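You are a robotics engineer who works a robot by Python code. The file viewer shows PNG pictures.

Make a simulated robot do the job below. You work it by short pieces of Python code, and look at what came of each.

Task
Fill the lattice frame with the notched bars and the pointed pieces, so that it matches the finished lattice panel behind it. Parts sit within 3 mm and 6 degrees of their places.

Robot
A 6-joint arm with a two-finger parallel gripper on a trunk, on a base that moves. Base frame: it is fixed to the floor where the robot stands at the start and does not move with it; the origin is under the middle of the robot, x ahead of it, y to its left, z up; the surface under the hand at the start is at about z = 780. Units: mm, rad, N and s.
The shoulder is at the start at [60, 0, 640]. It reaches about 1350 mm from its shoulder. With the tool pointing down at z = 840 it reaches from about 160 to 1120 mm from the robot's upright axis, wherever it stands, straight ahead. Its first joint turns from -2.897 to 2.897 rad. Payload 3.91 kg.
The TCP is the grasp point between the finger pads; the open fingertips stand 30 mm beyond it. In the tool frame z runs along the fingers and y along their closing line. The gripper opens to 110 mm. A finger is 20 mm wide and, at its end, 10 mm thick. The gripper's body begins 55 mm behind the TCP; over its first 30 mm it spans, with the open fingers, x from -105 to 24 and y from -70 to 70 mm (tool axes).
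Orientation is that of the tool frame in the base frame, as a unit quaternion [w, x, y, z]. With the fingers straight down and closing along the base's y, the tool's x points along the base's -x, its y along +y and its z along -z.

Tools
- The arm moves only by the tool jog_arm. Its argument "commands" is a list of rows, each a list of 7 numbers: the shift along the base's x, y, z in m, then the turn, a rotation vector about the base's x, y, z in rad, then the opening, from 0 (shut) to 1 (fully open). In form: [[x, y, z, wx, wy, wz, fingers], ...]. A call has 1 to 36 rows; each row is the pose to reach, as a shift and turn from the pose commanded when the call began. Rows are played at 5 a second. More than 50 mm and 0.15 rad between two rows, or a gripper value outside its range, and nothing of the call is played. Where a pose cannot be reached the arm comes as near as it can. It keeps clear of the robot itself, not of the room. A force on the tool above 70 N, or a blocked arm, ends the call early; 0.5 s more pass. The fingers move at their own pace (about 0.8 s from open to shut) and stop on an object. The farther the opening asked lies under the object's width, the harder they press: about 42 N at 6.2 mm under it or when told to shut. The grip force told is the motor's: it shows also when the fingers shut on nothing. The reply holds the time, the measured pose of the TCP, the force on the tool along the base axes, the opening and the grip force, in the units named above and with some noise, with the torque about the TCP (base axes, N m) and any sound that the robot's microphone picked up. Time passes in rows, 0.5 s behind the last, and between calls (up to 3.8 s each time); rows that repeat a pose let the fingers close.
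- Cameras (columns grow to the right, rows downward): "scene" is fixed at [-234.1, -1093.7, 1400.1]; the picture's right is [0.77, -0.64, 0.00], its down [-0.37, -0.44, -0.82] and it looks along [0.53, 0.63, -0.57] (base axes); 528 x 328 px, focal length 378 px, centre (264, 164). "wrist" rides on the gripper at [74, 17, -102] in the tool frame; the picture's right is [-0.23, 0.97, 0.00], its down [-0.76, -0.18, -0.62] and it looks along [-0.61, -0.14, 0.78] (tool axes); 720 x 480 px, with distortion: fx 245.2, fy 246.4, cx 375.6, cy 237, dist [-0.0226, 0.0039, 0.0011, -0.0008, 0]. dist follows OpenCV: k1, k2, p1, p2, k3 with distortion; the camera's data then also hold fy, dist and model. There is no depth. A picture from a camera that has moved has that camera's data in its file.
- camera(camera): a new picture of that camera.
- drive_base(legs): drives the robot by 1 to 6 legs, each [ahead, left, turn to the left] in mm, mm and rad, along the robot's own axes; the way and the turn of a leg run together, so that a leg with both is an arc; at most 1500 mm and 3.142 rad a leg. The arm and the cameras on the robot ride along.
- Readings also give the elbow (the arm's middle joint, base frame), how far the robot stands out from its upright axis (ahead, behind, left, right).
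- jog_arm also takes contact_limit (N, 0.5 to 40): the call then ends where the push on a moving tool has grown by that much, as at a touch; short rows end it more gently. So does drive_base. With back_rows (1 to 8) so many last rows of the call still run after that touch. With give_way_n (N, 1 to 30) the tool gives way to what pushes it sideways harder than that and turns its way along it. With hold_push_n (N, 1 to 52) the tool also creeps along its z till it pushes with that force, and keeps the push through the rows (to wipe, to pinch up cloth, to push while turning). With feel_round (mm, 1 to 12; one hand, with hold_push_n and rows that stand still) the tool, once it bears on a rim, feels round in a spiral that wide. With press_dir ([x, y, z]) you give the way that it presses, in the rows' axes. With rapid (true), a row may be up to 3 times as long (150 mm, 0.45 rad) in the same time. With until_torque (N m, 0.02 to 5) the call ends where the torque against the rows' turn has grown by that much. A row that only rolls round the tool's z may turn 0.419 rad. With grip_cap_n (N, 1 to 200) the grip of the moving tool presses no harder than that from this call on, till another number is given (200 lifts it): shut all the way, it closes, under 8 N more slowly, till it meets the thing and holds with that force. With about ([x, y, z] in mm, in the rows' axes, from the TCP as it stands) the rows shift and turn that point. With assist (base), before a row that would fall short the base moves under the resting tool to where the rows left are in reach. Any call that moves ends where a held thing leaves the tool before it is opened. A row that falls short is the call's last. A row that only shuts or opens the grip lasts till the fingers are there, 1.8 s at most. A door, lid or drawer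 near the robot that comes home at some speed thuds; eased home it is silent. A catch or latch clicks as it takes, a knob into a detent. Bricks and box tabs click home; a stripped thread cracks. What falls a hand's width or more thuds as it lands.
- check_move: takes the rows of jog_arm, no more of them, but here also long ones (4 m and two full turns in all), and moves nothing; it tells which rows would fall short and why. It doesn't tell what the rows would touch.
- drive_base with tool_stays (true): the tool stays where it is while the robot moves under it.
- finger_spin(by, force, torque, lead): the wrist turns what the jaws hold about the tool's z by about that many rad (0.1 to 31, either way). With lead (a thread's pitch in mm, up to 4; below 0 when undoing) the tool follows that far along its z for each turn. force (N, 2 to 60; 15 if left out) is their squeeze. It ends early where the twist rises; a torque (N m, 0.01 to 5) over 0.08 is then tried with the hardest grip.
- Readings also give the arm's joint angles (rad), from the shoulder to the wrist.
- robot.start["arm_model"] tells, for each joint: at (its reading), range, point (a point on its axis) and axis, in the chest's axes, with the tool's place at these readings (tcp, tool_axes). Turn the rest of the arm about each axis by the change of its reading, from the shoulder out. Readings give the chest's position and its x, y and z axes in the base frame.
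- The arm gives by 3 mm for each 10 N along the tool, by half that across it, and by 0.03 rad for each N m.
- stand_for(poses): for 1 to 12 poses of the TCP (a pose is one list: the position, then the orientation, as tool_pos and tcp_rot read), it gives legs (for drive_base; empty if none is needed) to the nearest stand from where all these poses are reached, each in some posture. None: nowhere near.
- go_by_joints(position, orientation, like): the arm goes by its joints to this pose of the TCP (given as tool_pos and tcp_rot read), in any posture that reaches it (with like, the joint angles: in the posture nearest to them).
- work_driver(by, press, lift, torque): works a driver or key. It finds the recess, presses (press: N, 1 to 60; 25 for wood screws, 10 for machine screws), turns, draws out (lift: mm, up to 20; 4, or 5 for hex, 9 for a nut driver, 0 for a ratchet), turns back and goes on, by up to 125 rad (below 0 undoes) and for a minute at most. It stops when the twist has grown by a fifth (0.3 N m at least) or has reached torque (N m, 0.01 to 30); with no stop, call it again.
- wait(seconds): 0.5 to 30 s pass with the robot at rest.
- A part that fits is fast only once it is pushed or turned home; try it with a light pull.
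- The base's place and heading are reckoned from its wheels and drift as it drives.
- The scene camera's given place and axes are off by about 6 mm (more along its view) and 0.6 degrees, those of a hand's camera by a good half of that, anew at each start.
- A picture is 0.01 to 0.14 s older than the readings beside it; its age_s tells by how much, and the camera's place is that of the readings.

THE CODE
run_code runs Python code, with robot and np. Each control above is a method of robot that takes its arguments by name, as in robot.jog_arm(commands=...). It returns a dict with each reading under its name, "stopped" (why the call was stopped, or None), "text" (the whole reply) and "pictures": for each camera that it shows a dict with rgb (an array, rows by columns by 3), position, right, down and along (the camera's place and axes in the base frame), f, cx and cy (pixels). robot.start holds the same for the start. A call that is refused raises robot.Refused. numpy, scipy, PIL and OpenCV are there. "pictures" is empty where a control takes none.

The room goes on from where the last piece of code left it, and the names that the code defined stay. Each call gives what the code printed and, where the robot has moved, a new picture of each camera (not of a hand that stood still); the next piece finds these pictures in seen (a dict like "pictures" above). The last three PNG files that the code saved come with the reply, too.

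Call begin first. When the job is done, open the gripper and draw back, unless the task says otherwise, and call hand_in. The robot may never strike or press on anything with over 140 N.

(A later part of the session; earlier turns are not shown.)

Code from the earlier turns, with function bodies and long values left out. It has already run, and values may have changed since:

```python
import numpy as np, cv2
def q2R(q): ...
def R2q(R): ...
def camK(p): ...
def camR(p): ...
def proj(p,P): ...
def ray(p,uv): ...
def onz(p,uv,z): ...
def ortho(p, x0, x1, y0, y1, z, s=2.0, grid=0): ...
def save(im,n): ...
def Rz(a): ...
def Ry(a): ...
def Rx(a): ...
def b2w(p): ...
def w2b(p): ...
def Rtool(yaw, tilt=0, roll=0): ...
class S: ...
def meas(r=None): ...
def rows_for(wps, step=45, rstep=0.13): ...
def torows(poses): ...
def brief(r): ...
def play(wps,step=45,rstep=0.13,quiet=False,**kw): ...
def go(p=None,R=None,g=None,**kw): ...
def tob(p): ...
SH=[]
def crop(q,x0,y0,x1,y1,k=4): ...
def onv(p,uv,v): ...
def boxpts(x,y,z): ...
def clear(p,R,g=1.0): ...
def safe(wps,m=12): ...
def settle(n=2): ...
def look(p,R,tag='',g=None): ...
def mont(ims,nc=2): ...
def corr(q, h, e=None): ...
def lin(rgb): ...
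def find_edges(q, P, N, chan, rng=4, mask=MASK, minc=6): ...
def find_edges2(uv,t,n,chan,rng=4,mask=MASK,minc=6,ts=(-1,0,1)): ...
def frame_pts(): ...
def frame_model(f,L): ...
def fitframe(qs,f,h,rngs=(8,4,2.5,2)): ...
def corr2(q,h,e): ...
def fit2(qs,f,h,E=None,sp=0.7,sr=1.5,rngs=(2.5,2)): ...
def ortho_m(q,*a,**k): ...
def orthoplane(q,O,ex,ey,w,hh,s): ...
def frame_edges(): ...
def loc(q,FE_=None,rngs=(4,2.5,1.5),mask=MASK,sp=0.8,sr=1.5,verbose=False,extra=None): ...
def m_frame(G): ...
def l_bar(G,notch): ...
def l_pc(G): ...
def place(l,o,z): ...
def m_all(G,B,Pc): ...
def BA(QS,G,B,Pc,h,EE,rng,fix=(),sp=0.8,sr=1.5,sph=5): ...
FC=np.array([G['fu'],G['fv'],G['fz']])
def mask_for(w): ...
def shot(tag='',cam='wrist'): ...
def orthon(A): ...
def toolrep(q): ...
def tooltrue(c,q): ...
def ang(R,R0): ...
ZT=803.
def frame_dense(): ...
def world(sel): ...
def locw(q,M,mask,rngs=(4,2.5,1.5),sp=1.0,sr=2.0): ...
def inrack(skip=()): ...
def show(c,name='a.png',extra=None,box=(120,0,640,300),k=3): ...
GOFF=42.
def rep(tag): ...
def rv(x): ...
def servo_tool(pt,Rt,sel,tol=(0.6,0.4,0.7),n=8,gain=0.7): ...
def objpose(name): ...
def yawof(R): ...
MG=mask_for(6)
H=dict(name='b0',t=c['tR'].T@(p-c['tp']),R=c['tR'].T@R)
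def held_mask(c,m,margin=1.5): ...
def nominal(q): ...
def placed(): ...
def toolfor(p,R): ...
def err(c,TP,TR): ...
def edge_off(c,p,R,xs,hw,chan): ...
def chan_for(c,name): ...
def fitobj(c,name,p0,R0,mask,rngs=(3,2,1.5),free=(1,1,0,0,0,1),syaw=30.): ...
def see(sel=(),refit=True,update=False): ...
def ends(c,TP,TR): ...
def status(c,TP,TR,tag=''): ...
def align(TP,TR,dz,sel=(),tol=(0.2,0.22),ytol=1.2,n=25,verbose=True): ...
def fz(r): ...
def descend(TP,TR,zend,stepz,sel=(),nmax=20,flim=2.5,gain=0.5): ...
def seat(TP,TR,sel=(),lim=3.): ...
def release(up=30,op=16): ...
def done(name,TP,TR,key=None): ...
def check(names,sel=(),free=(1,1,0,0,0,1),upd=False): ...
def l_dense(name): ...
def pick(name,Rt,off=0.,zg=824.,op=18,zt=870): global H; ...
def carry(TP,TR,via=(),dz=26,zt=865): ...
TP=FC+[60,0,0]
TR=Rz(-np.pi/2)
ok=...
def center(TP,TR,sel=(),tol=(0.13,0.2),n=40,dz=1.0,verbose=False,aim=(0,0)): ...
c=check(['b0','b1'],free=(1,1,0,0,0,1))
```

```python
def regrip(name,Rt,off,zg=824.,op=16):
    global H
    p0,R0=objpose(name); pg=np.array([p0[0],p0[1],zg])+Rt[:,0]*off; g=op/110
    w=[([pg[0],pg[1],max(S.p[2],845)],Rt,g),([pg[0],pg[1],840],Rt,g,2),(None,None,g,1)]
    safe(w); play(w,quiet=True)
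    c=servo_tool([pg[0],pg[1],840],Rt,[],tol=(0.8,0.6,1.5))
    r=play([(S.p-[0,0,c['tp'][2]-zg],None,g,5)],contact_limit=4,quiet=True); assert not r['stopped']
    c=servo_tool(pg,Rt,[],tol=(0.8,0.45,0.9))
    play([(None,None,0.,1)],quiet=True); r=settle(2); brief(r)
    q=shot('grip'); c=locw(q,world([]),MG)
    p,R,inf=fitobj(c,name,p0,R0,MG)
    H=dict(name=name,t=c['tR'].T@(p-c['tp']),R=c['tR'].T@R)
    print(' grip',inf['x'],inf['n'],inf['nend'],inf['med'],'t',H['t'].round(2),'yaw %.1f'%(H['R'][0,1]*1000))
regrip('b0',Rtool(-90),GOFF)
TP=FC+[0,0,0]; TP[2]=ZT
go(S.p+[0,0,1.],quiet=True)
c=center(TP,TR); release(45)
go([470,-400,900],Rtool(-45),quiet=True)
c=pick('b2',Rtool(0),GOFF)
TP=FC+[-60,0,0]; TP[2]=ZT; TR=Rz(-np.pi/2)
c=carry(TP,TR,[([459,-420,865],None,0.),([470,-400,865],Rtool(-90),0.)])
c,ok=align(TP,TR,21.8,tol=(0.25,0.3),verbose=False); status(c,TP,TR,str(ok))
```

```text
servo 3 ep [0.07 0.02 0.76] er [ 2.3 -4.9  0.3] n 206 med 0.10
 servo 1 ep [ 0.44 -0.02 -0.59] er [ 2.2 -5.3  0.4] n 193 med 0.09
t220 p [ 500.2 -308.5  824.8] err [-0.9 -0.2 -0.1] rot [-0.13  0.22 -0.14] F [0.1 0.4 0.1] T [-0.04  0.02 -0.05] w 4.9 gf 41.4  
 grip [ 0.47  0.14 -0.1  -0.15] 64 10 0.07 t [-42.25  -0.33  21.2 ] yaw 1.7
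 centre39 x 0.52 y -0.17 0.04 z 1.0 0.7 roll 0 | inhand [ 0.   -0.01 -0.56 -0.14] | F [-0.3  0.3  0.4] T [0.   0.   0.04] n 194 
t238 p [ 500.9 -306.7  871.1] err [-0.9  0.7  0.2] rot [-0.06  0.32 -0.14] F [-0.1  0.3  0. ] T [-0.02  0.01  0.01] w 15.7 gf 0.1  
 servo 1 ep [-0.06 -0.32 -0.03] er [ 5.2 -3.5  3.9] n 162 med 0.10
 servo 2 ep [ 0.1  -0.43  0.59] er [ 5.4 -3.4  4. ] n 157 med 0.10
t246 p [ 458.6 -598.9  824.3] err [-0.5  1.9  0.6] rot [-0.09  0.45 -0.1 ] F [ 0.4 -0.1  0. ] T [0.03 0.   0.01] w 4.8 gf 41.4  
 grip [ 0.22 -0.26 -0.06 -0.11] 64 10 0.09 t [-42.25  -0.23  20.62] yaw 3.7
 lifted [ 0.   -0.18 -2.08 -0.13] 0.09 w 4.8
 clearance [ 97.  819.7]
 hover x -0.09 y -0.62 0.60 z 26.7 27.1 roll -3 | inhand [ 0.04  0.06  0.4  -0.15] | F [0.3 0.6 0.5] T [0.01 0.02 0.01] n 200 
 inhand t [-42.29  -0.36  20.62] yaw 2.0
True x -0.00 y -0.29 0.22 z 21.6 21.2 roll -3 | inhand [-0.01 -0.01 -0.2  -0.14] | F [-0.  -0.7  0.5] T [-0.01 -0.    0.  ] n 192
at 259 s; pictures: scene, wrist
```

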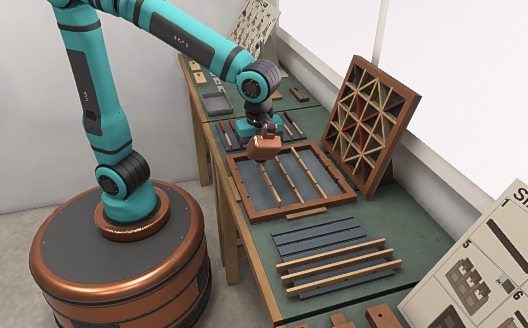

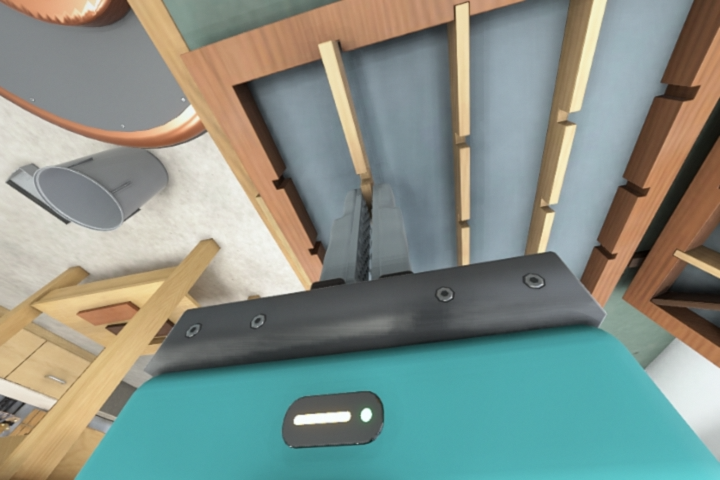

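```python
rng_=np.random.default_rng(0)
def center(TP,TR,sel=(),tol=(0.13,0.22),n=40,verbose=False,aim=(0,0)):
    log=[]; ok=False
    for i in range(n):
        c=see(sel); e=ends(c,TP,TR); m=e.mean(0)-[aim[0]-c['inf']['x'][0],aim[1],0]
        log.append(m.round(2).tolist())
        if abs(m[0])<tol[0] and abs(m[1])<tol[1] and m[2]<3: ok=True; break
        dz=rng_.uniform(0.6,2.6)
        go(S.p-TR@np.array([0.4*m[0],0.4*m[1],0.7*(m[2]-dz)]),quiet=True)
    if verbose: print(log)
    status(c,TP,TR,' centre%d'%i); return c,ok
c,ok=descend(TP,TR,16,1.3)
if ok: c,ok=descend(TP,TR,1.5,3.0)
if ok: c,ok=center(TP,TR,verbose=True)
print(ok)
```

```text
dn0 x 0.16 y -0.04 0.41 z 21.2 20.8 roll -4 | inhand [ 0.01  0.02  0.05 -0.14] | F [-0.1  0.6  0. ] T [-0.02 -0.04  0.02] n 192 
 dn1 x 0.19 y -0.68 -0.27 z 19.2 18.8 roll -4 | inhand [ 0.01 -0.03 -0.41 -0.14] | F [ 0.2  0.7 -0.3] T [-0.01 -0.02  0.01] n 188 
 dn2 x 0.53 y -0.26 0.19 z 18.4 18.0 roll -3 | inhand [ 0.02 -0.01 -0.22 -0.14] | F [ 0.2 -0.6  0.7] T [ 0.02 -0.01 -0.03] n 188 
 dn3 x 0.11 y 0.18 0.62 z 16.8 16.4 roll -4 | inhand [ 0.   -0.01 -0.33 -0.14] | F [-0.7 -0.4 -0.5] T [0.01 0.01 0.  ] n 189 
 dn4 x -0.37 y 0.32 0.65 z 16.4 16.0 roll -4 | inhand [-0.02 -0.05 -0.88 -0.14] | F [ 0.1 -0.4 -0.1] T [-0.01  0.03  0.03] n 190 
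 dn0 x -0.26 y -0.45 -0.09 z 13.6 13.2 roll -3 | inhand [-0.01 -0.05 -1.01 -0.13] | F [ 0.8  1.3 -0.3] T [-0.    0.01 -0.01] n 184 
 dn1 x -0.43 y 0.07 0.53 z 10.1 9.8 roll -3 | inhand [-0.   -0.08 -1.1  -0.13] | F [ 1.3 -0.2  1.1] T [ 0.    0.   -0.04] n 179 
 dn2 x -0.33 y -0.40 0.14 z 6.6 6.2 roll -3 | inhand [ 0.02 -0.04 -0.85 -0.12] | F [ 0.4 -0.7 -1.1] T [ 0.02 -0.04 -0.03] n 174 
 dn3 x -0.02 y -0.23 0.32 z 4.2 3.8 roll -3 | inhand [ 0.02 -0.05 -0.8  -0.12] | F [-0.2  0.  -0.1] T [-0.02 -0.01  0.  ] n 172 
 dn4 x -0.24 y -0.47 -0.22 z 0.9 0.3 roll -3 | inhand [ 0.05 -0.05 -0.76 -0.13] | F [-0.2  0.4 -0.2] T [ 0.03  0.01 -0.02] n 171 
[[-0.19, -0.35, 0.58], [-0.03, -0.13, 2.34]]
 centre1 x -0.05 y -0.36 0.09 z 2.5 2.1 roll -3 | inhand [ 0.02 -0.04 -0.71 -0.13] | F [-0.4  0.4 -0.2] T [-0.02  0.01 -0.03] n 172 
True
at 271 s; pictures: scene, wrist
```

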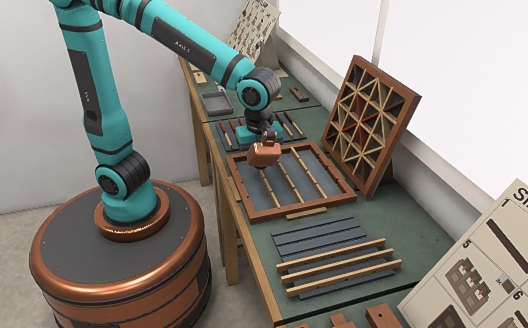

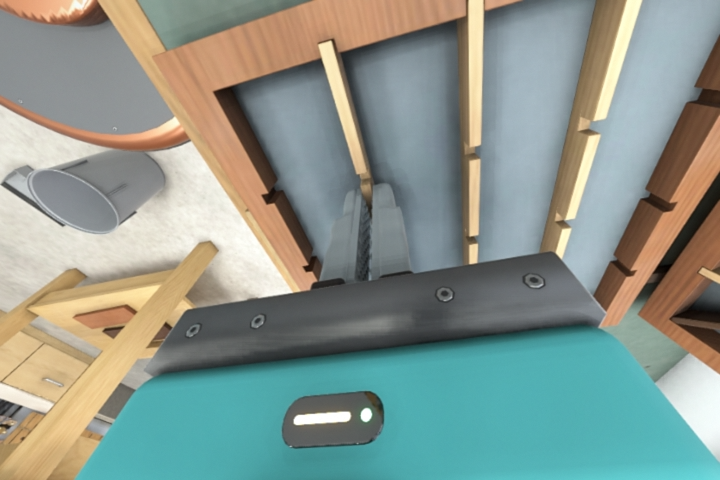

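```python
release(35); done('b2',TP,TR,(1,-1))
regrip('b0',Rtool(-90),GOFF)
TP=FC+[0,0,0]; TP[2]=ZT
go(S.p+[0,0,1.],quiet=True)
c,ok=center(TP,TR,verbose=True); print(ok); release(45)
go([FC[0]+35,FC[1]+30,890]); settle()
c=check(['b2','b0','b1'],free=(1,1,0,0,0,1),upd=False); show(c,extra=c['opts'])
```

```text
t273 p [ 440.2 -307.4  860.9] err [-1.2  0.8  0.1] rot [0.13 0.16 0.2 ] F [-0.5 -0.1  0. ] T [ 0.01 -0.01  0.  ] w 15.5 gf 0.0  
 servo 0 ep [-0.22  0.33  0.35] er [-3.2 -0.9 -0. ] n 198 med 0.10
 servo 1 ep [-0.01  0.16 -0.57] er [-3.  -0.9 -0.1] n 185 med 0.10
t277 p [ 499.4 -308.2  825.1] err [-1.6 -0.2  1.4] rot [ 0.25 -0.03  0.02] F [ 0.3 -0.2 -0.4] T [-0.03 -0.04  0.02] w 4.9 gf 42.7  
 grip [-0.04 -0.17  1.26 -0.15] 64 10 0.09 t [-41.62  -0.37  20.98] yaw 1.5
[[-0.04, -0.14, -0.04]]
 centre0 x -0.04 y -0.29 0.01 z -0.0 -0.1 roll -0 | inhand [-0.   -0.02 -0.18 -0.15] | F [-0.3  0.3 -0.6] T [-0.02  0.02 -0.01] n 184 
True
t280 p [ 500.6 -307.2  869.3] err [-0.4  0.8 -0.4] rot [-0.13  0.22  0.02] F [-0.4  0.2 -0.4] T [-0.    0.01 -0.01] w 15.7 gf 0.1  
t281 p [ 533.7 -317.7  890.3] err [-2.1  2.2  0.3] rot [-0.13  0.22  0.02] F [0.3 0.1 0. ] T [ 0.01  0.01 -0.02] w 15.7 gf 0.0  
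  b2 [ 0.01 -0.24 -0.24 -0.08] 165 19 0.01
  b0 [ 0.08 -0.    0.37 -0.1 ] 114 13 0.01
  b1 [-0.1  -0.01 -0.22 -0.05] 112 10 0.0
at 282 s; pictures: scene, wrist, a.png
```

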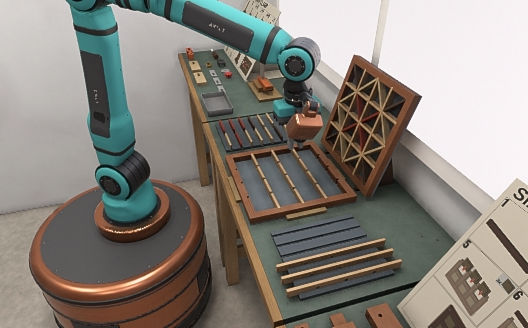

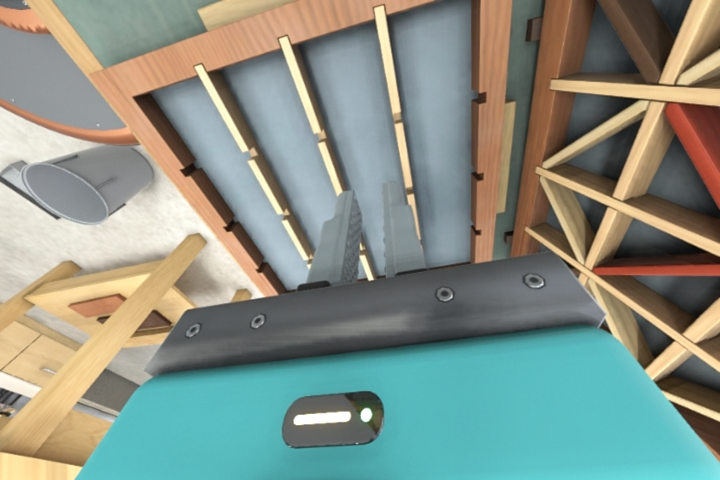

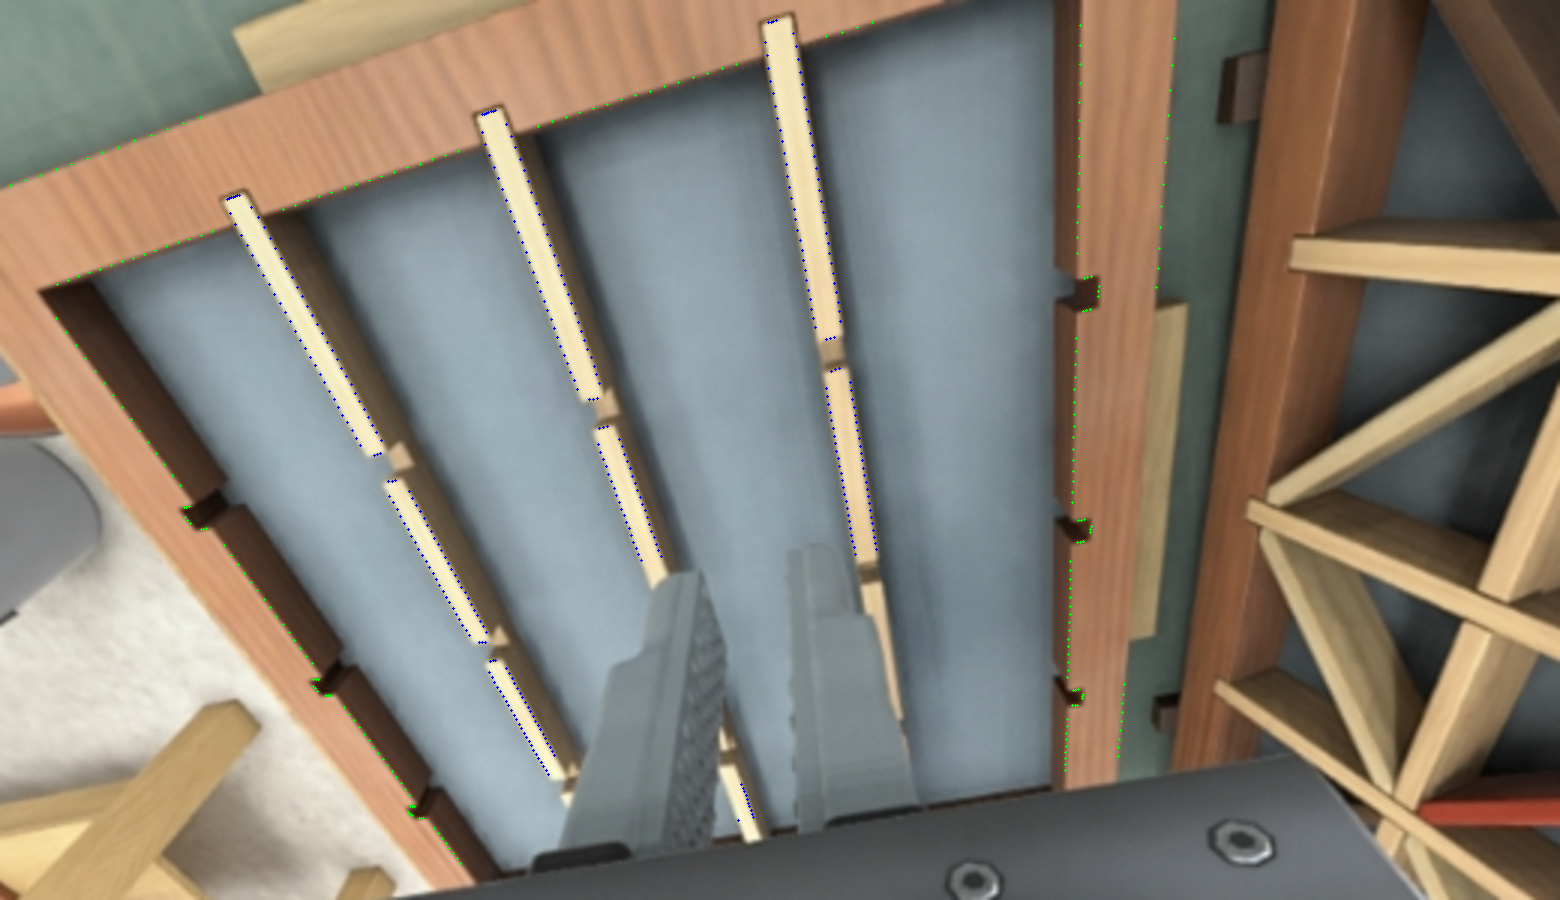

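```python
sc=shot('s','scene'); print('board corner',onz(sc,[(397.5,307.5)],790), onv(sc,[(517,178)],-765))
go([470,-400,900],Rtool(-45),quiet=True)
c=pick('b3',Rtool(0),GOFF)
TP=FC+[0,0,0]; TP[2]=ZT; TR=np.eye(3)
c=carry(TP,TR)
LOW=['b0','b1','b2']
c,ok=align(TP,TR,21.8,tol=(0.25,0.3),verbose=False); status(c,TP,TR,str(ok)); show(c,extra=c['inf']['pts'])
```

```text
board corner [[ 564.22996149 -771.14251698  790.        ]] [[ 721.27976028 -765.         1047.41496347]]
 servo 1 ep [ 0.16 -0.46  0.11] er [ 2.6 -0.5  1.6] n 146 med 0.10
 servo 2 ep [0.32 0.4  0.78] er [ 2.4 -0.6  1.9] n 130 med 0.11
t290 p [ 458.2 -631.2  823.7] err [-0.9 -0.1 -0.3] rot [-0.02  0.11  0.02] F [-1.1  0.3  0.4] T [ 0.04  0.02 -0.02] w 5.0 gf 41.9  
 grip [ 0.24 -1.01 -0.67 -0.13] 61 7 0.02 t [-42.53  -0.42  20.43] yaw 0.8
 lifted [ 0.02 -0.12 -0.54 -0.16] 0.01 w 5.0
 clearance [105.2 819.5]
 hover x -0.21 y 0.08 0.18 z 25.4 25.3 roll -1 | inhand [-0.    0.07  0.45 -0.19] | F [-0.1  0.1 -0.1] T [ 0.02 -0.   -0.02] n 194 
 inhand t [-42.55  -0.48  20.43] yaw 0.7
True x -0.08 y -0.09 0.03 z 21.6 21.4 roll -1 | inhand [-0.    0.   -0.01 -0.18] | F [ 0.4  1.  -1. ] T [-0.01  0.01 -0.01] n 189
at 296 s; pictures: scene, wrist, a.png
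```

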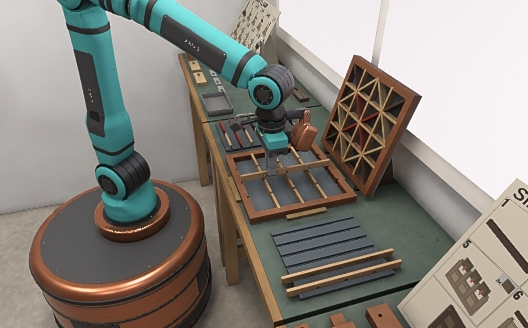

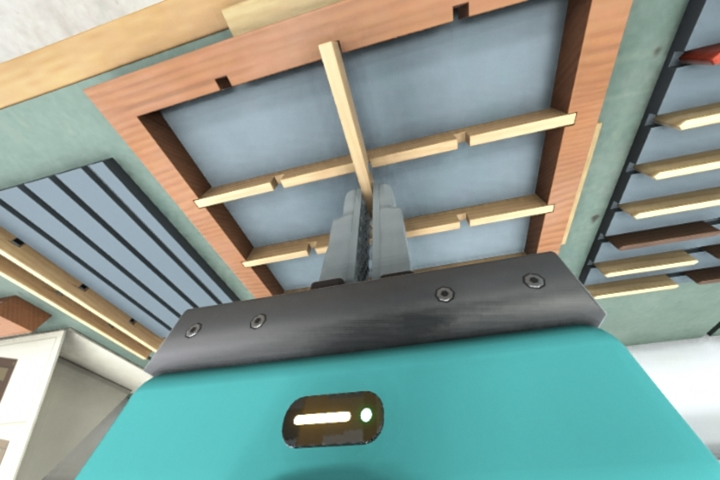

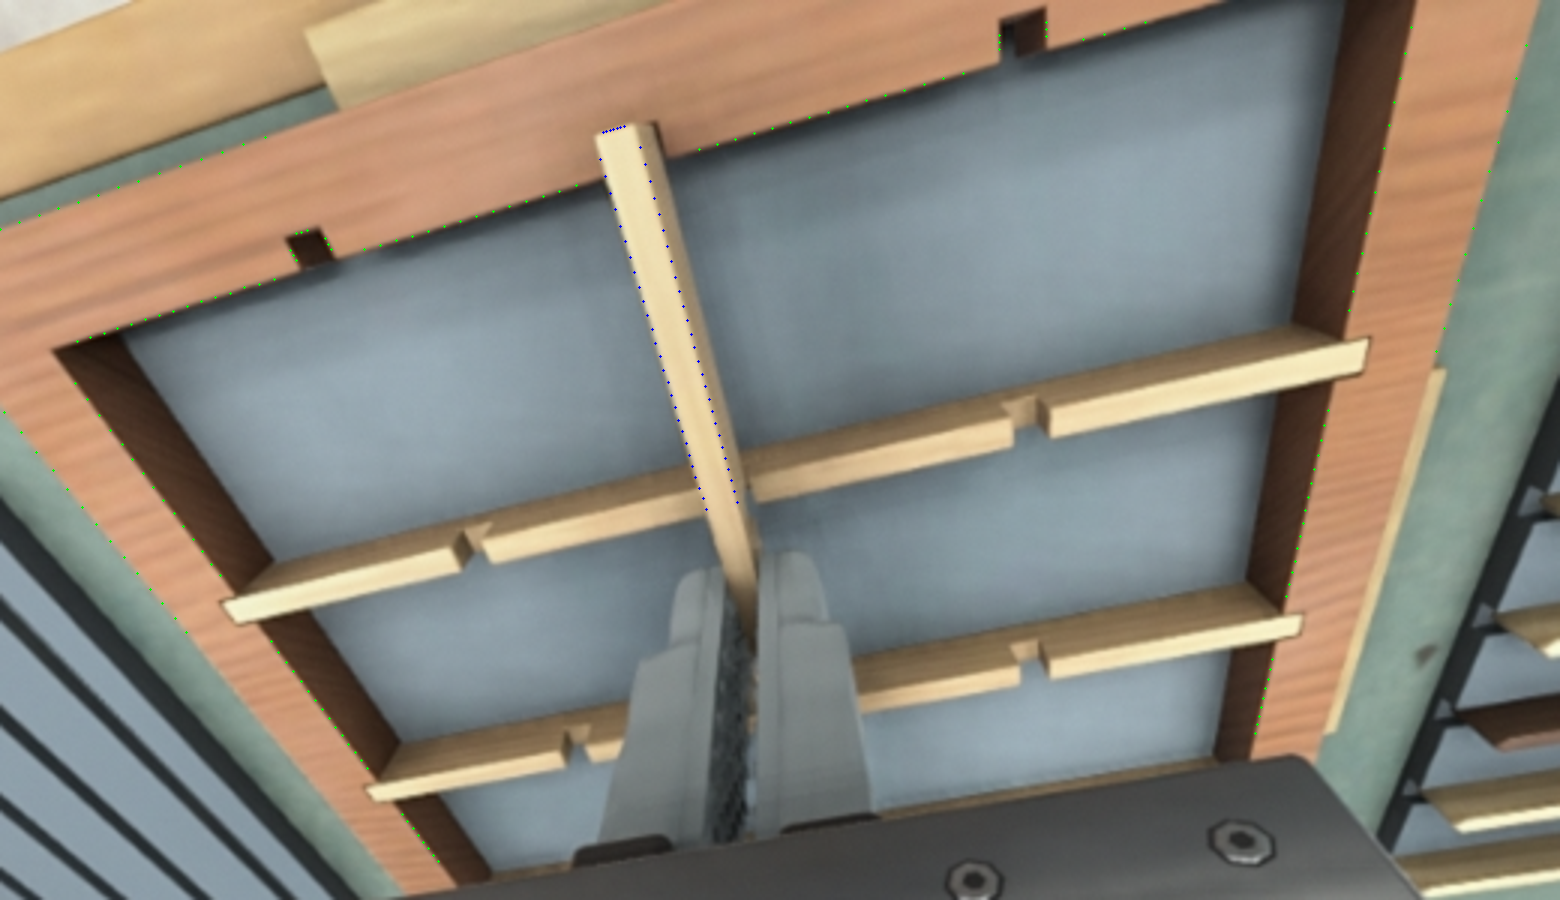

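```python
c,ok=descend(TP,TR,16,1.3)
if ok: c,ok=descend(TP,TR,12,2.0)
if ok: c,ok=descend(TP,TR,7,1.2)
if ok: c,ok=descend(TP,TR,1.5,2.5)
print(ok); show(c,extra=c['inf']['pts'])
```

```text
dn0 x 0.30 y 0.74 0.86 z 20.1 19.9 roll -1 | inhand [ 0.01 -0.   -0.11 -0.18] | F [ 0.2  0.4 -1.1] T [0.03 0.   0.01] n 189 
 dn1 x 0.10 y -0.35 -0.24 z 18.7 18.4 roll -1 | inhand [-0.    0.   -0.06 -0.18] | F [ 0.6 -0.2  0.2] T [ 0.02 -0.02  0.01] n 187 
 dn2 x -0.11 y 0.24 0.25 z 17.3 17.3 roll -1 | inhand [-0.    0.02 -0.28 -0.18] | F [-0.3  0.2 -0.5] T [ 0.04  0.02 -0.01] n 187 
 dn3 x 0.05 y 0.09 0.14 z 15.9 15.6 roll -1 | inhand [ 0.01  0.   -0.54 -0.18] | F [ 0.2 -0.5 -0.3] T [ 0.01 -0.01 -0.01] n 184 
 dn0 x 0.11 y -0.05 0.06 z 14.5 14.3 roll -1 | inhand [ 0.02  0.01 -0.43 -0.17] | F [-0.7  0.5 -0.9] T [ 0.02 -0.   -0.02] n 183 
 dn1 x -0.41 y 0.09 0.15 z 13.3 13.2 roll -2 | inhand [-0.    0.02 -0.43 -0.17] | F [ 2.  -1.2  1. ] T [ 0.   -0.01 -0.02] n 182 
 dn2 x -0.35 y -0.15 -0.05 z 11.0 10.7 roll -1 | inhand [-0.    0.02 -0.36 -0.17] | F [ 0.5  0.2 -0.7] T [-0.    0.01 -0.01] n 182 
 dn0 x -0.19 y -0.30 -0.20 z 9.6 9.4 roll -1 | inhand [ 0.01  0.   -0.56 -0.16] | F [ 0.3  0.7 -0.6] T [-0.03 -0.01  0.01] n 178 
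 dn1 x -0.08 y -0.42 -0.31 z 8.3 8.1 roll -2 | inhand [ 0.03  0.01 -0.53 -0.17] | F [ 0.7 -0.4  0.3] T [-0.02  0.01  0.  ] n 177 
 dn2 x 0.40 y 0.11 0.17 z 7.0 6.7 roll -1 | inhand [-0.03  0.02 -0.5  -0.16] | F [ 0.  -0.3  0.1] T [ 0.02  0.04 -0.03] n 174 
 dn0 x 0.48 y -0.08 0.05 z 4.6 4.3 roll -2 | inhand [-0.06  0.01 -0.63 -0.14] | F [ 0.4 -0.  -0.1] T [-0.01 -0.03  0.05] n 172 
 dn1 x 0.05 y 0.18 0.19 z 3.0 2.7 roll -4 | inhand [ 0.   -0.01 -0.94 -0.16] | F [ 0.4 -0.4  0.7] T [-0.07  0.   -0.03] n 171 
 dn2 x -0.42 y 0.14 0.20 z 1.5 1.4 roll -2 | inhand [ 0.05 -0.03 -1.17 -0.16] | F [ 1.  -0.3  1.4] T [-0.04  0.   -0.01] n 171 
True
at 309 s; pictures: scene, wrist, a.png
```

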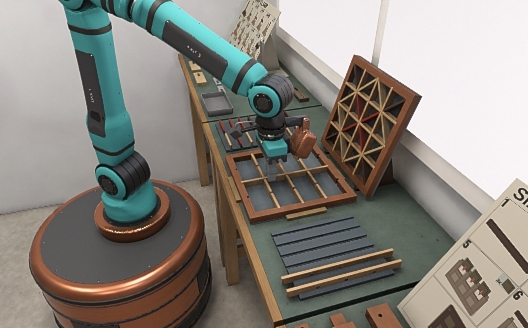

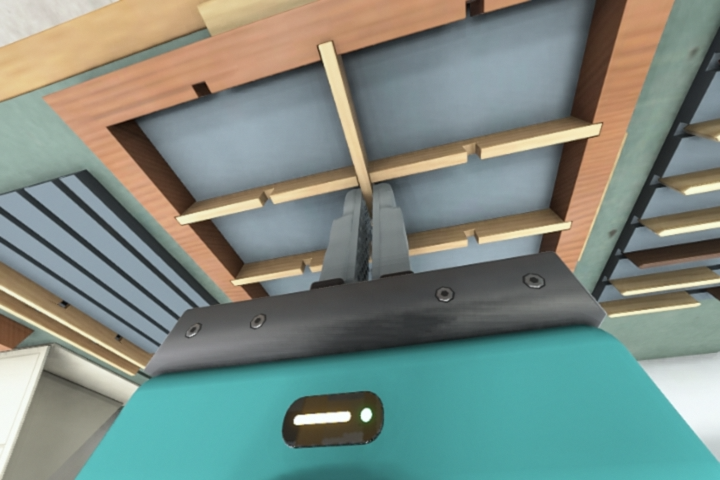

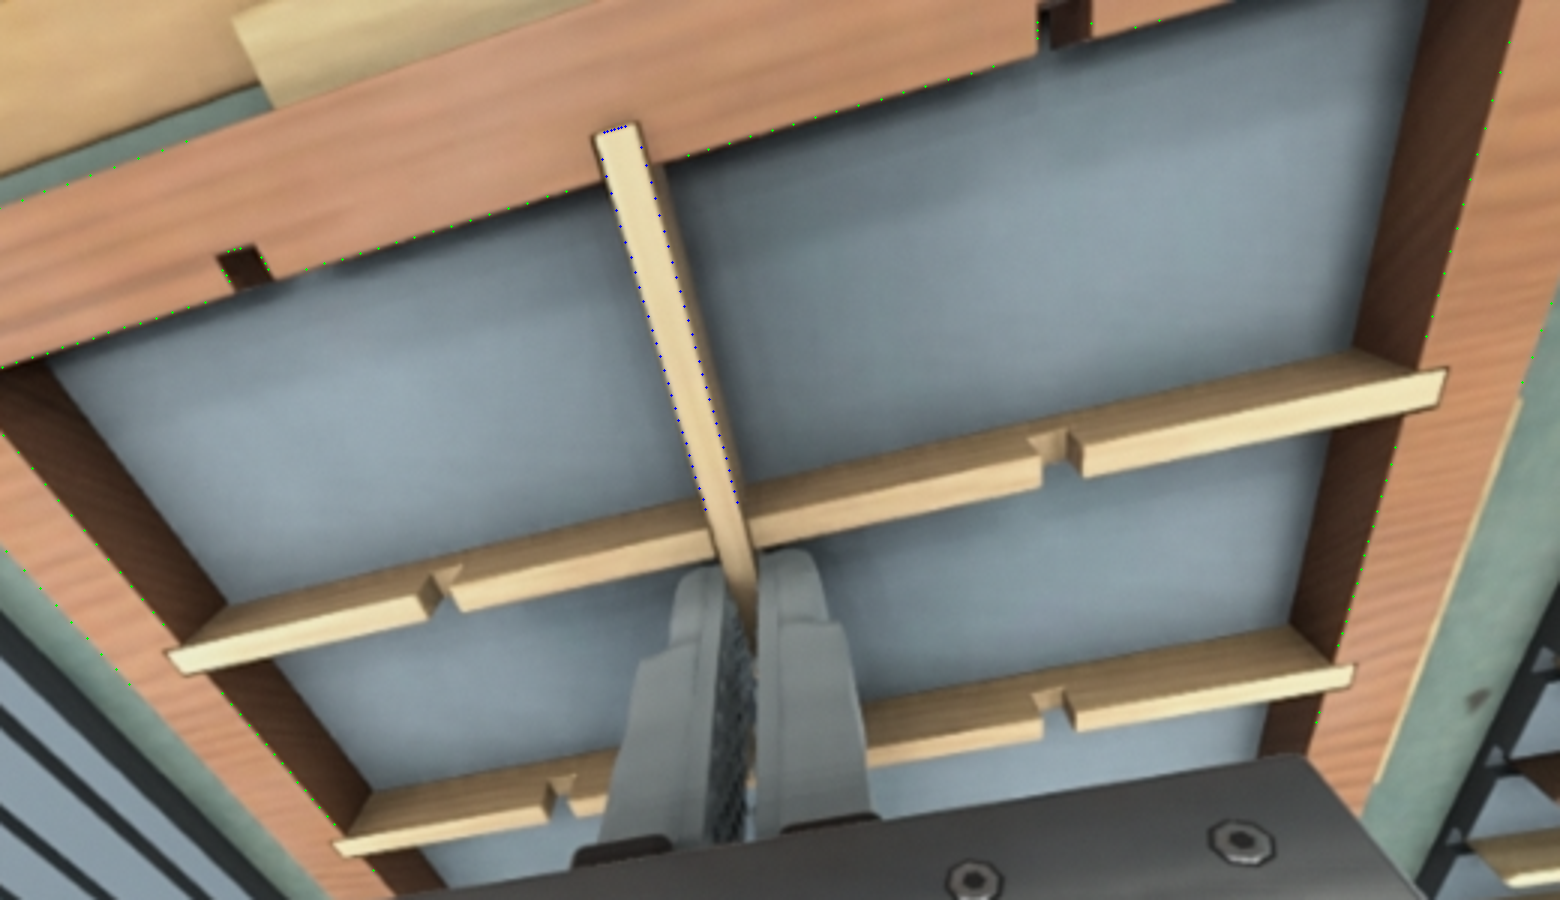

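```python
c,ok=center(TP,TR,tol=(0.25,0.18),n=25); release(45); done('b3',TP,TR,(0,0))
c=pick('b4',Rtool(0),GOFF)
TP=FC+[0,60.,0]; TP[2]=ZT
c=carry(TP,TR)
c,ok=align(TP,TR,21.8,tol=(0.25,0.3),verbose=False); status(c,TP,TR,str(ok))
if ok: c,ok=descend(TP,TR,16,1.3)
if ok: c,ok=descend(TP,TR,12,2.0)
if ok: c,ok=descend(TP,TR,7,1.2)
if ok: c,ok=descend(TP,TR,1.5,2.5)
print(ok); show(c,extra=c['inf']['pts'])
```

```text
centre11 x 0.30 y -0.06 0.12 z 1.3 1.0 roll -1 | inhand [-0.05  0.01 -0.93 -0.15] | F [ 0.5 -0.4 -1.1] T [-0.02  0.02  0.  ] n 168 
t316 p [ 459.  -348.9  870.7] err [0.4 1.  0.6] rot [0.1  0.1  0.14] F [-0.4 -0.4  0.7] T [-0.04  0.04 -0.04] w 16.3 gf 0.0  
 servo 2 ep [ 0.16 -0.43 -0.42] er [4.8 0.  1.7] n 132 med 0.10
 servo 1 ep [-0.58  0.35 -0.61] er [ 5.4 -0.4  1.9] n 113 med 0.12
t322 p [ 459.  -660.3  826.6] err [-0.9  0.3  1.1] rot [0.07 0.25 0.13] F [-0.3  2.7 -0.4] T [ 0.02 -0.01 -0.07] w 5.0 gf 42.3  
 grip [ 0.21 -0.81 -0.87 -0.12] 61 7 0.07 t [-41.51  -0.37  21.75] yaw 1.2
 lifted [ 0.01 -0.15 -0.92 -0.16] 0.02 w 5.0
 clearance [104.7 820.8]
 hover x 0.03 y -0.36 -0.07 z 25.4 25.1 roll -1 | inhand [ 0.    0.02  0.18 -0.17] | F [ 0.  -0.3  0. ] T [ 0.03  0.04 -0.03] n 202 
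 inhand t [-41.53  -0.49  21.75] yaw 0.4
True x 0.00 y 0.02 0.29 z 22.6 21.7 roll 0 | inhand [-0.01  0.03  0.16 -0.16] | F [ 0.1  0.2 -0.9] T [ 0.   -0.03  0.01] n 200 
 dn0 x 0.18 y -0.14 0.15 z 21.1 20.1 roll 0 | inhand [-0.04  0.01  0.07 -0.14] | F [-0.5  0.2 -0.8] T [ 0.01  0.02 -0.01] n 199 
 dn1 x -0.67 y 0.01 0.29 z 19.8 18.8 roll 1 | inhand [ 0.01  0.03  0.31 -0.17] | F [-0.2  0.6 -0.3] T [-0.   -0.02 -0.01] n 198 
 dn2 x 0.76 y 0.56 0.97 z 18.4 18.1 roll 0 | inhand [ 0.02  0.03  0.34 -0.16] | F [-0.5  0.1  0.1] T [-0.02 -0.05 -0.01] n 194 
 dn3 x -0.35 y -0.27 0.06 z 17.1 16.1 roll 0 | inhand [-0.    0.   -0.26 -0.17] | F [ 0.1  0.  -0.6] T [ 0.04  0.01 -0.03] n 193 
 dn4 x -0.21 y -0.45 -0.12 z 15.4 14.5 roll 0 | inhand [-0.01 -0.   -0.32 -0.16] | F [0.5 0.9 1. ] T [-0.01 -0.02  0.02] n 192 
 dn0 x -0.11 y -0.56 -0.26 z 14.1 13.2 roll 0 | inhand [-0.01  0.01 -0.19 -0.16] | F [-0.3  0.5 -0.6] T [0.01 0.03 0.  ] n 189 
 dn1 x 0.47 y 0.21 0.32 z 11.4 10.7 roll -1 | inhand [-0.    0.02 -0.41 -0.15] | F [-0.5 -0.4  0.2] T [-0.05  0.01 -0.03] n 187 
 dn0 x -1.18 y -0.07 0.29 z 10.3 9.6 roll 2 | inhand [-0.01  0.02 -0.4  -0.15] | F [-0.3 -1.  -0.6] T [-0.   -0.04 -0.02] n 108 
 dn1 x 0.55 y -0.13 0.18 z 8.9 8.1 roll -0 | inhand [-0.04  0.01 -0.4  -0.14] | F [-1.1  1.1  0.3] T [ 0.02 -0.   -0.05] n 183 
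 dn2 x 0.55 y -0.13 0.14 z 8.9 8.1 roll 0 | inhand [-0.03 -0.   -0.43 -0.15] | F [-1.   0.6  0.1] T [0.01 0.   0.  ] n 183 
 dn3 x -0.42 y -0.65 -0.58 z 7.6 6.7 roll 2 | inhand [-0.   -0.01 -0.8  -0.15] | F [-0.1  0.4 -0.4] T [ 0.01  0.02 -0.05] n 181 
 dn0 x 0.11 y 0.12 0.25 z 5.1 4.3 roll 1 | inhand [ 0.   -0.01 -1.03 -0.15] | F [-0.2 -0.2  0.3] T [ 0.02 -0.01  0.03] n 176 
 dn1 x 0.21 y 0.05 0.34 z 2.6 1.6 roll -0 | inhand [-0.05  0.   -0.8  -0.15] | F [-0.6  0.3  0.4] T [0.   0.   0.02] n 174 
 dn2 x 0.31 y -0.12 0.21 z 1.3 0.4 roll 0 | inhand [-0.06 -0.   -0.74 -0.15] | F [ 0.6  0.  -0.5] T [0.   0.02 0.  ] n 172 
True
at 344 s; pictures: scene, wrist, a.png
```

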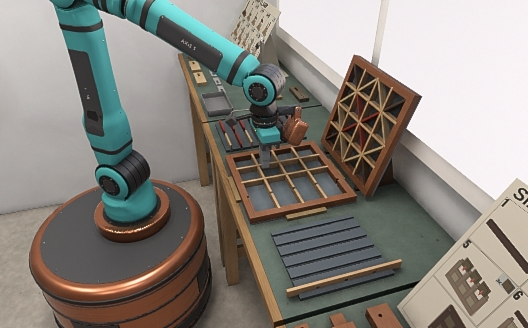

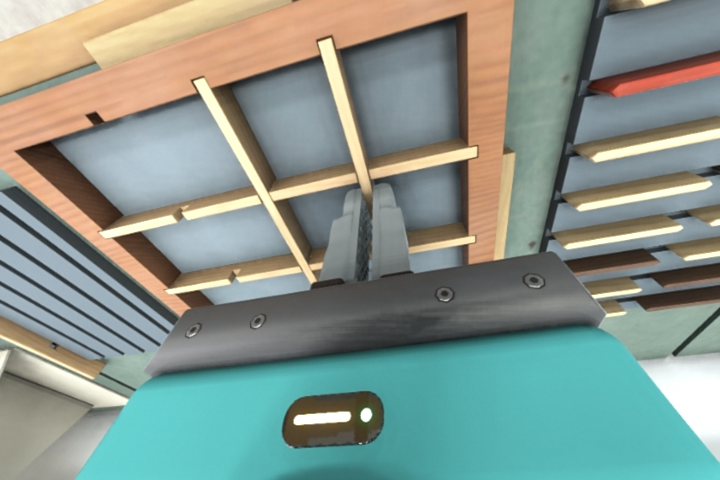

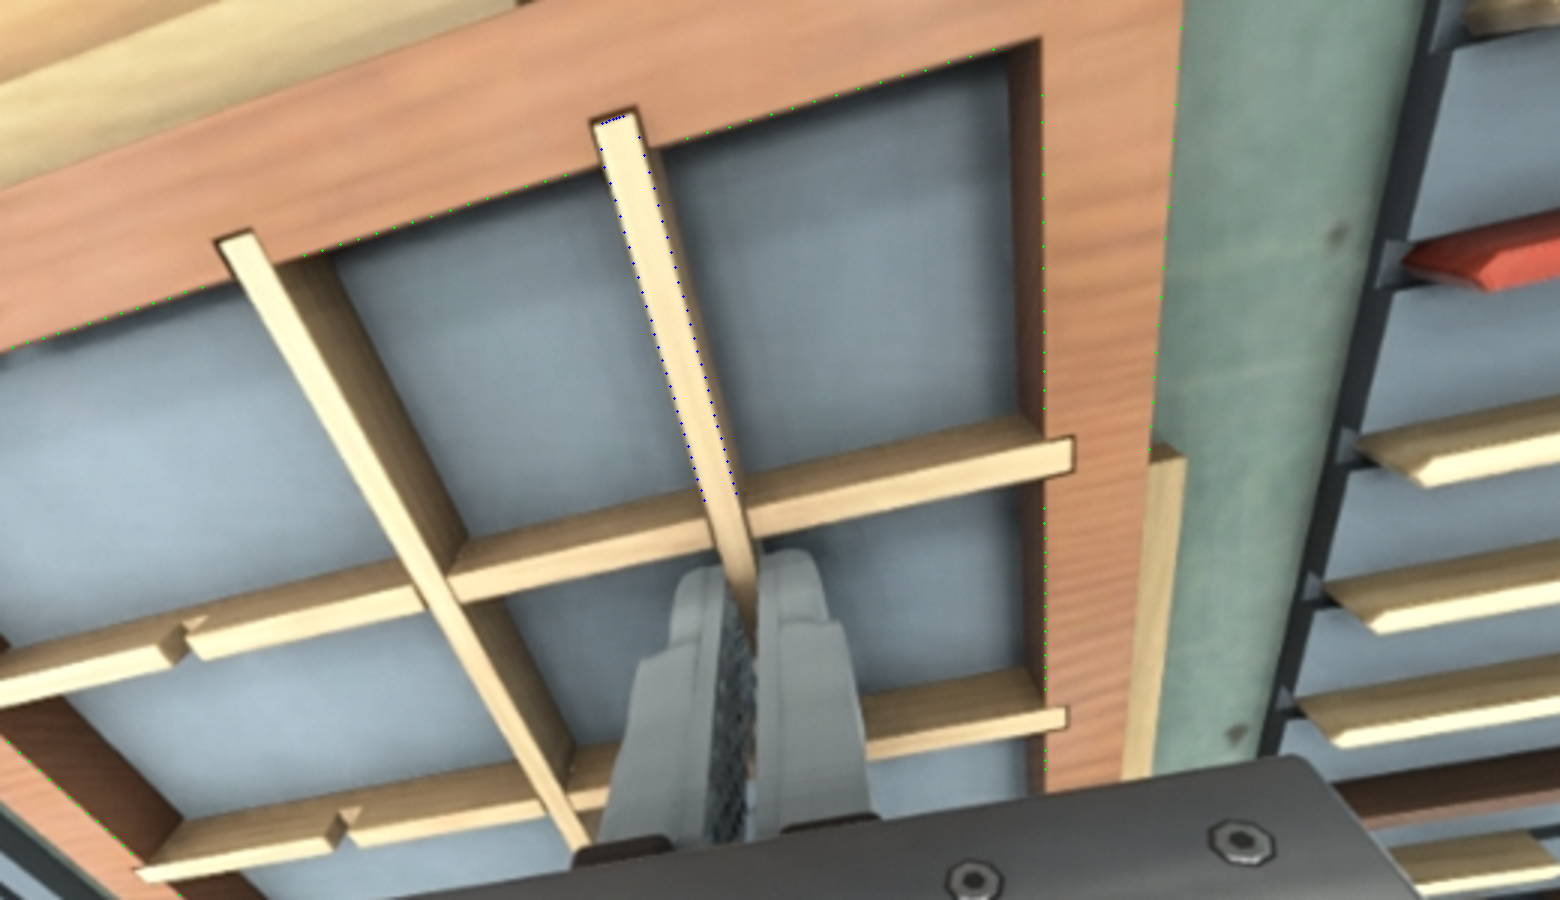

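```python
_locw=locw
def locw(q,M,mask,**k):
    cs=[_locw(q,M,mask,rngs=r,**k) for r in((4,2.5,1.5),(7,4,2.5,1.5))]
    return max(cs,key=lambda c:(abs(c['res'])<0.4).sum())
c,ok=center(TP,TR,tol=(0.3,0.18),n=25); release(45); done('b4',TP,TR,(0,1))
c=pick('b5',Rtool(0),GOFF)
TP=FC+[0,-60.,0]; TP[2]=ZT
c=carry(TP,TR)
c,ok=align(TP,TR,21.8,tol=(0.25,0.3),verbose=False); status(c,TP,TR,str(ok))
if ok: c,ok=descend(TP,TR,16,1.3)
if ok: c,ok=descend(TP,TR,12,2.0)
if ok: c,ok=descend(TP,TR,7,1.2)
if ok: c,ok=descend(TP,TR,1.5,2.5)
print(ok); show(c,extra=c['inf']['pts'])
```

```text
centre0 x 0.30 y -0.12 0.23 z 1.3 0.4 roll 0 | inhand [-0.06  0.01 -0.58 -0.14] | F [ 0.6  0.  -0.5] T [0.   0.02 0.  ] n 172 
t346 p [ 458.5 -290.3  871. ] err [-1.6 -0.4  0.1] rot [-0.02 -0.02  0.18] F [ 0.2 -0.2  0.4] T [-0.04  0.01 -0.03] w 16.1 gf 0.1  
 servo 0 ep [ 0.15 -0.48  0.95] er [ 2.8 -2.5  0.2] n 102 med 0.11
 servo 2 ep [-0.78  0.06  0.35] er [ 6.3 -3.6 -1.7] n 77 med 0.10
t352 p [ 459.2 -690.2  823.8] err [-0.1  1.4 -0.1] rot [0.07 0.25 0.13] F [-0.6  0.7  1.1] T [0.01 0.   0.  ] w 5.3 gf 42.4  
 grip [ 0.   -0.07  0.79  0.  ] 1 0 0.0 t [-38.32  -2.49  18.02] yaw -0.3
 lifted [0. 0. 0. 0.] 0.0 w 5.3
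 clearance [100.3 817.1]
 hover x -0.17 y 0.40 0.06 z 26.0 25.9 roll -6 | inhand [ 0.    0.24 -2.9   0.01] | F [0.3 0.7 0.3] T [0.02 0.01 0.  ] n 159 
 inhand t [-38.32  -2.24  18.02] yaw -3.2
True x 0.23 y 0.14 0.00 z 22.3 22.0 roll -6 | inhand [ 0.   -0.13  1.55 -0.  ] | F [-0.3  0.6  0.3] T [-0.    0.03  0.03] n 155 
 dn0 x 0.50 y -0.11 -0.20 z 20.6 20.7 roll -6 | inhand [ 0.   -0.16  1.93 -0.  ] | F [ 0.8 -0.5  0.8] T [ 0.04 -0.06  0.  ] n 154 
 dn1 x 0.76 y -0.37 -0.35 z 19.6 20.6 roll -6 | inhand [ 0.   -0.19  2.32 -0.01] | F [ 0.3 -0.1  1.6] T [-0.01 -0.19 -0.02] n 154 
 dn2 x 0.53 y -0.67 -0.51 z 19.1 20.6 roll -7 | inhand [0. 0. 0. 0.] | F [ 0.1 -1.6  5.1] T [-0.05 -0.23  0.05] n 154 
 force 5.1
False
at 369 s; pictures: scene, wrist, a.png
```

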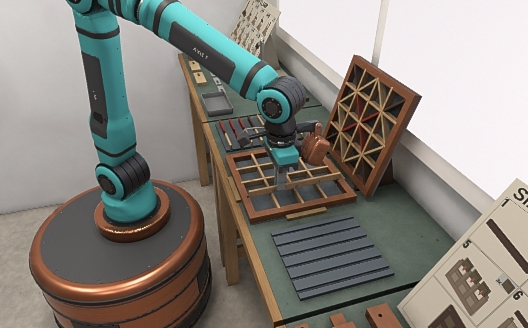

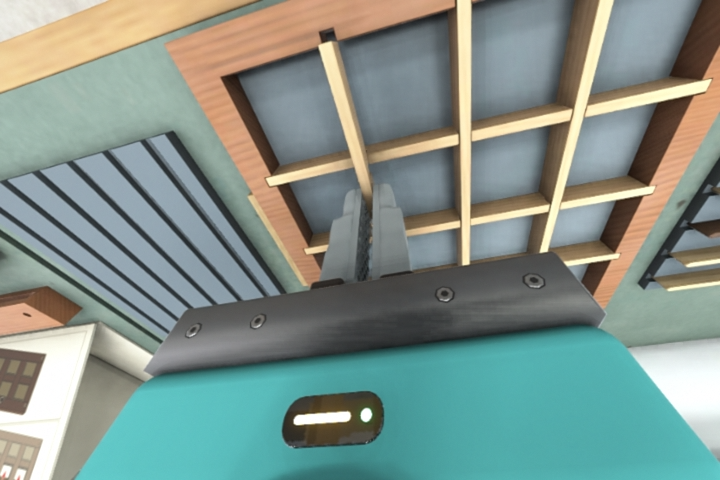

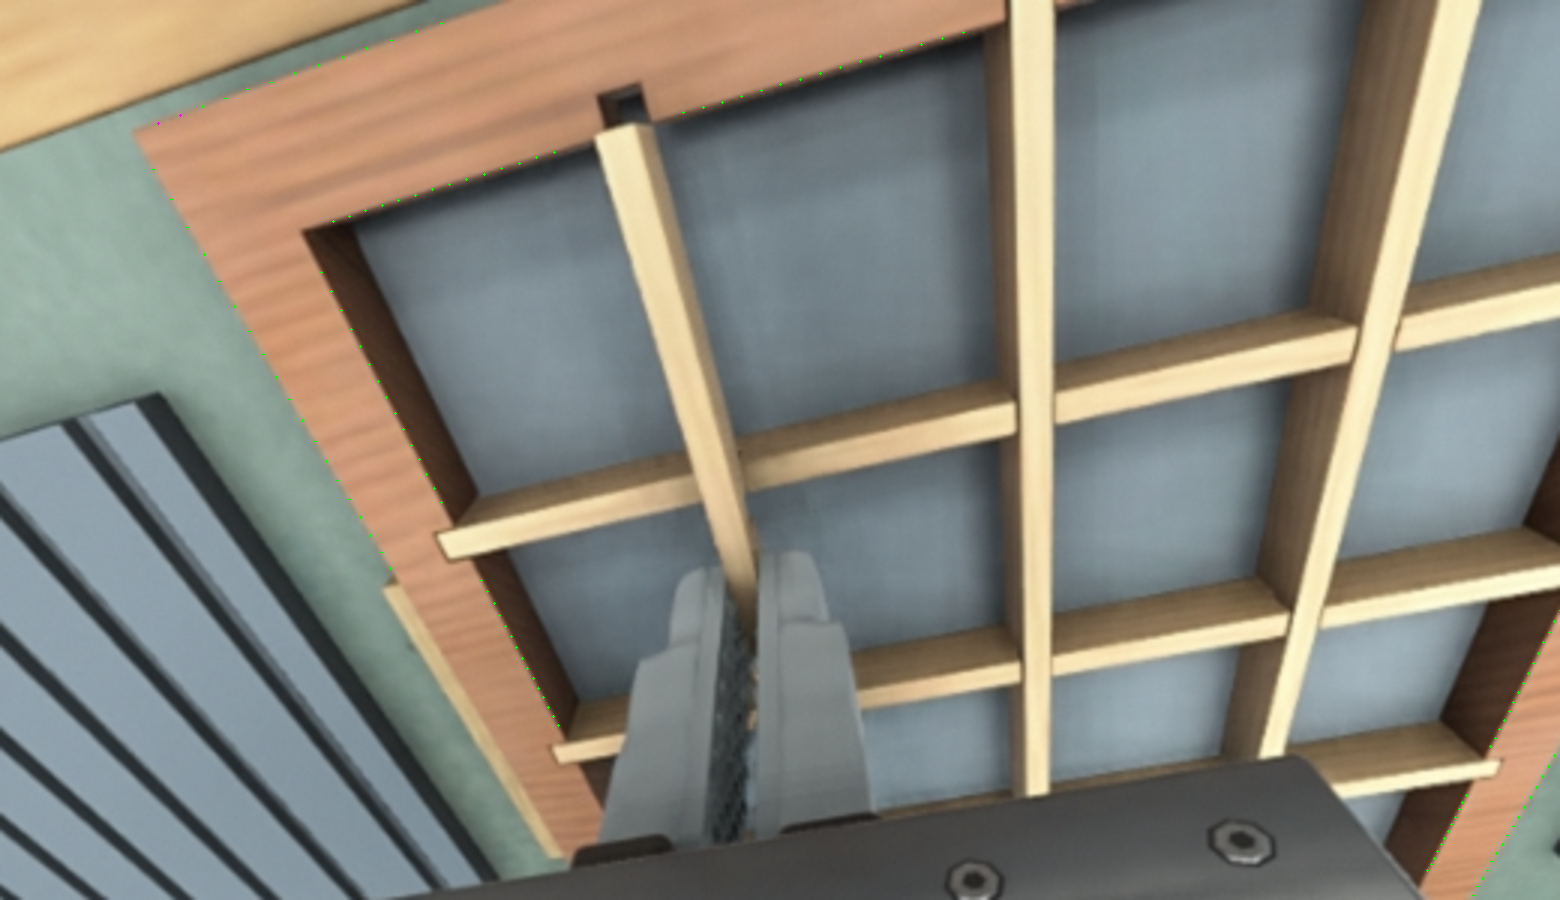

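```python
r=play([(S.p+[0,0,8],None,0.,4),(None,None,0.,2)])
qg=[x for x in SH if x['tag']=='grip'][-1]; cn=nominal(qg)
p0,R0=objpose('b5'); print('nominal tool',cn['tp'],ang(cn['tR'],Rtool(0)))
H=dict(name='b5',t=cn['tR'].T@(p0-cn['tp']),R=cn['tR'].T@R0); print(H)
H['t'][1]=-0.45; H['t'][0]=-42.7
p,R,inf=fitobj(cn,'b5',cn['tp']+cn['tR']@H['t'],cn['tR']@H['R'],MG,rngs=(6,3,2,1.5)); print(inf['x'],inf['n'],inf['nend'],inf['med'])
H['t']=cn['tR'].T@(p-cn['tp']); H['R']=cn['tR'].T@R; print(H)
c=see(update=True); print(c['inf']['n'],c['inf']['nend'],c['inf']['med']); status(c,TP,TR); print(H)
show(c,extra=c['inf']['pts'])
```

```text
t370 p [ 461.1 -408.2  846.9] err [-1.6  0.1 -0. ] rot [ 0.03 -0.02  0.09] F [-0.   1.1 -0.5] T [-0.04  0.02  0.01] w 5.3 gf 41.9  
nominal tool [ 459.91465942 -690.42347817  822.61426419] [-1.47742338  3.40625005  0.22454405]
{'name': 'b5', 't': array([-41.07628004,   0.28375522,  19.5251663 ]), 'R': array([[-0.99999388, -0.00080396,  0.00340641],
       [-0.00080899,  0.99999858, -0.00147704],
       [-0.00340522, -0.00147978, -0.99999311]])}
[-0.16  0.1   0.7  -0.15] 61 7 0.01
{'name': 'b5', 't': array([-42.54134558,  -0.34615986,  19.52555336]), 'R': array([[-0.99999419, -0.00009919,  0.00340641],
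       [-0.00010422,  0.9999989 , -0.00147704],
       [-0.00340626, -0.00147738, -0.99999311]])}
61 7 0.01
 x 4.09 y 1.09 1.85 z 24.3 23.9 roll -6 | inhand [-0.03  0.02  0.56 -0.21] | F [-0.   1.1 -0.5] T [-0.04  0.02  0.01] n 161 
{'name': 'b5', 't': array([-42.51574286,  -0.32608504,  19.52561093]), 'R': array([[-0.99999409,  0.00045998,  0.00340641],
       [ 0.00045495,  0.99999881, -0.00147704],
       [-0.00340708, -0.00147548, -0.99999311]])}
at 370 s; pictures: scene, wrist, a.png
```

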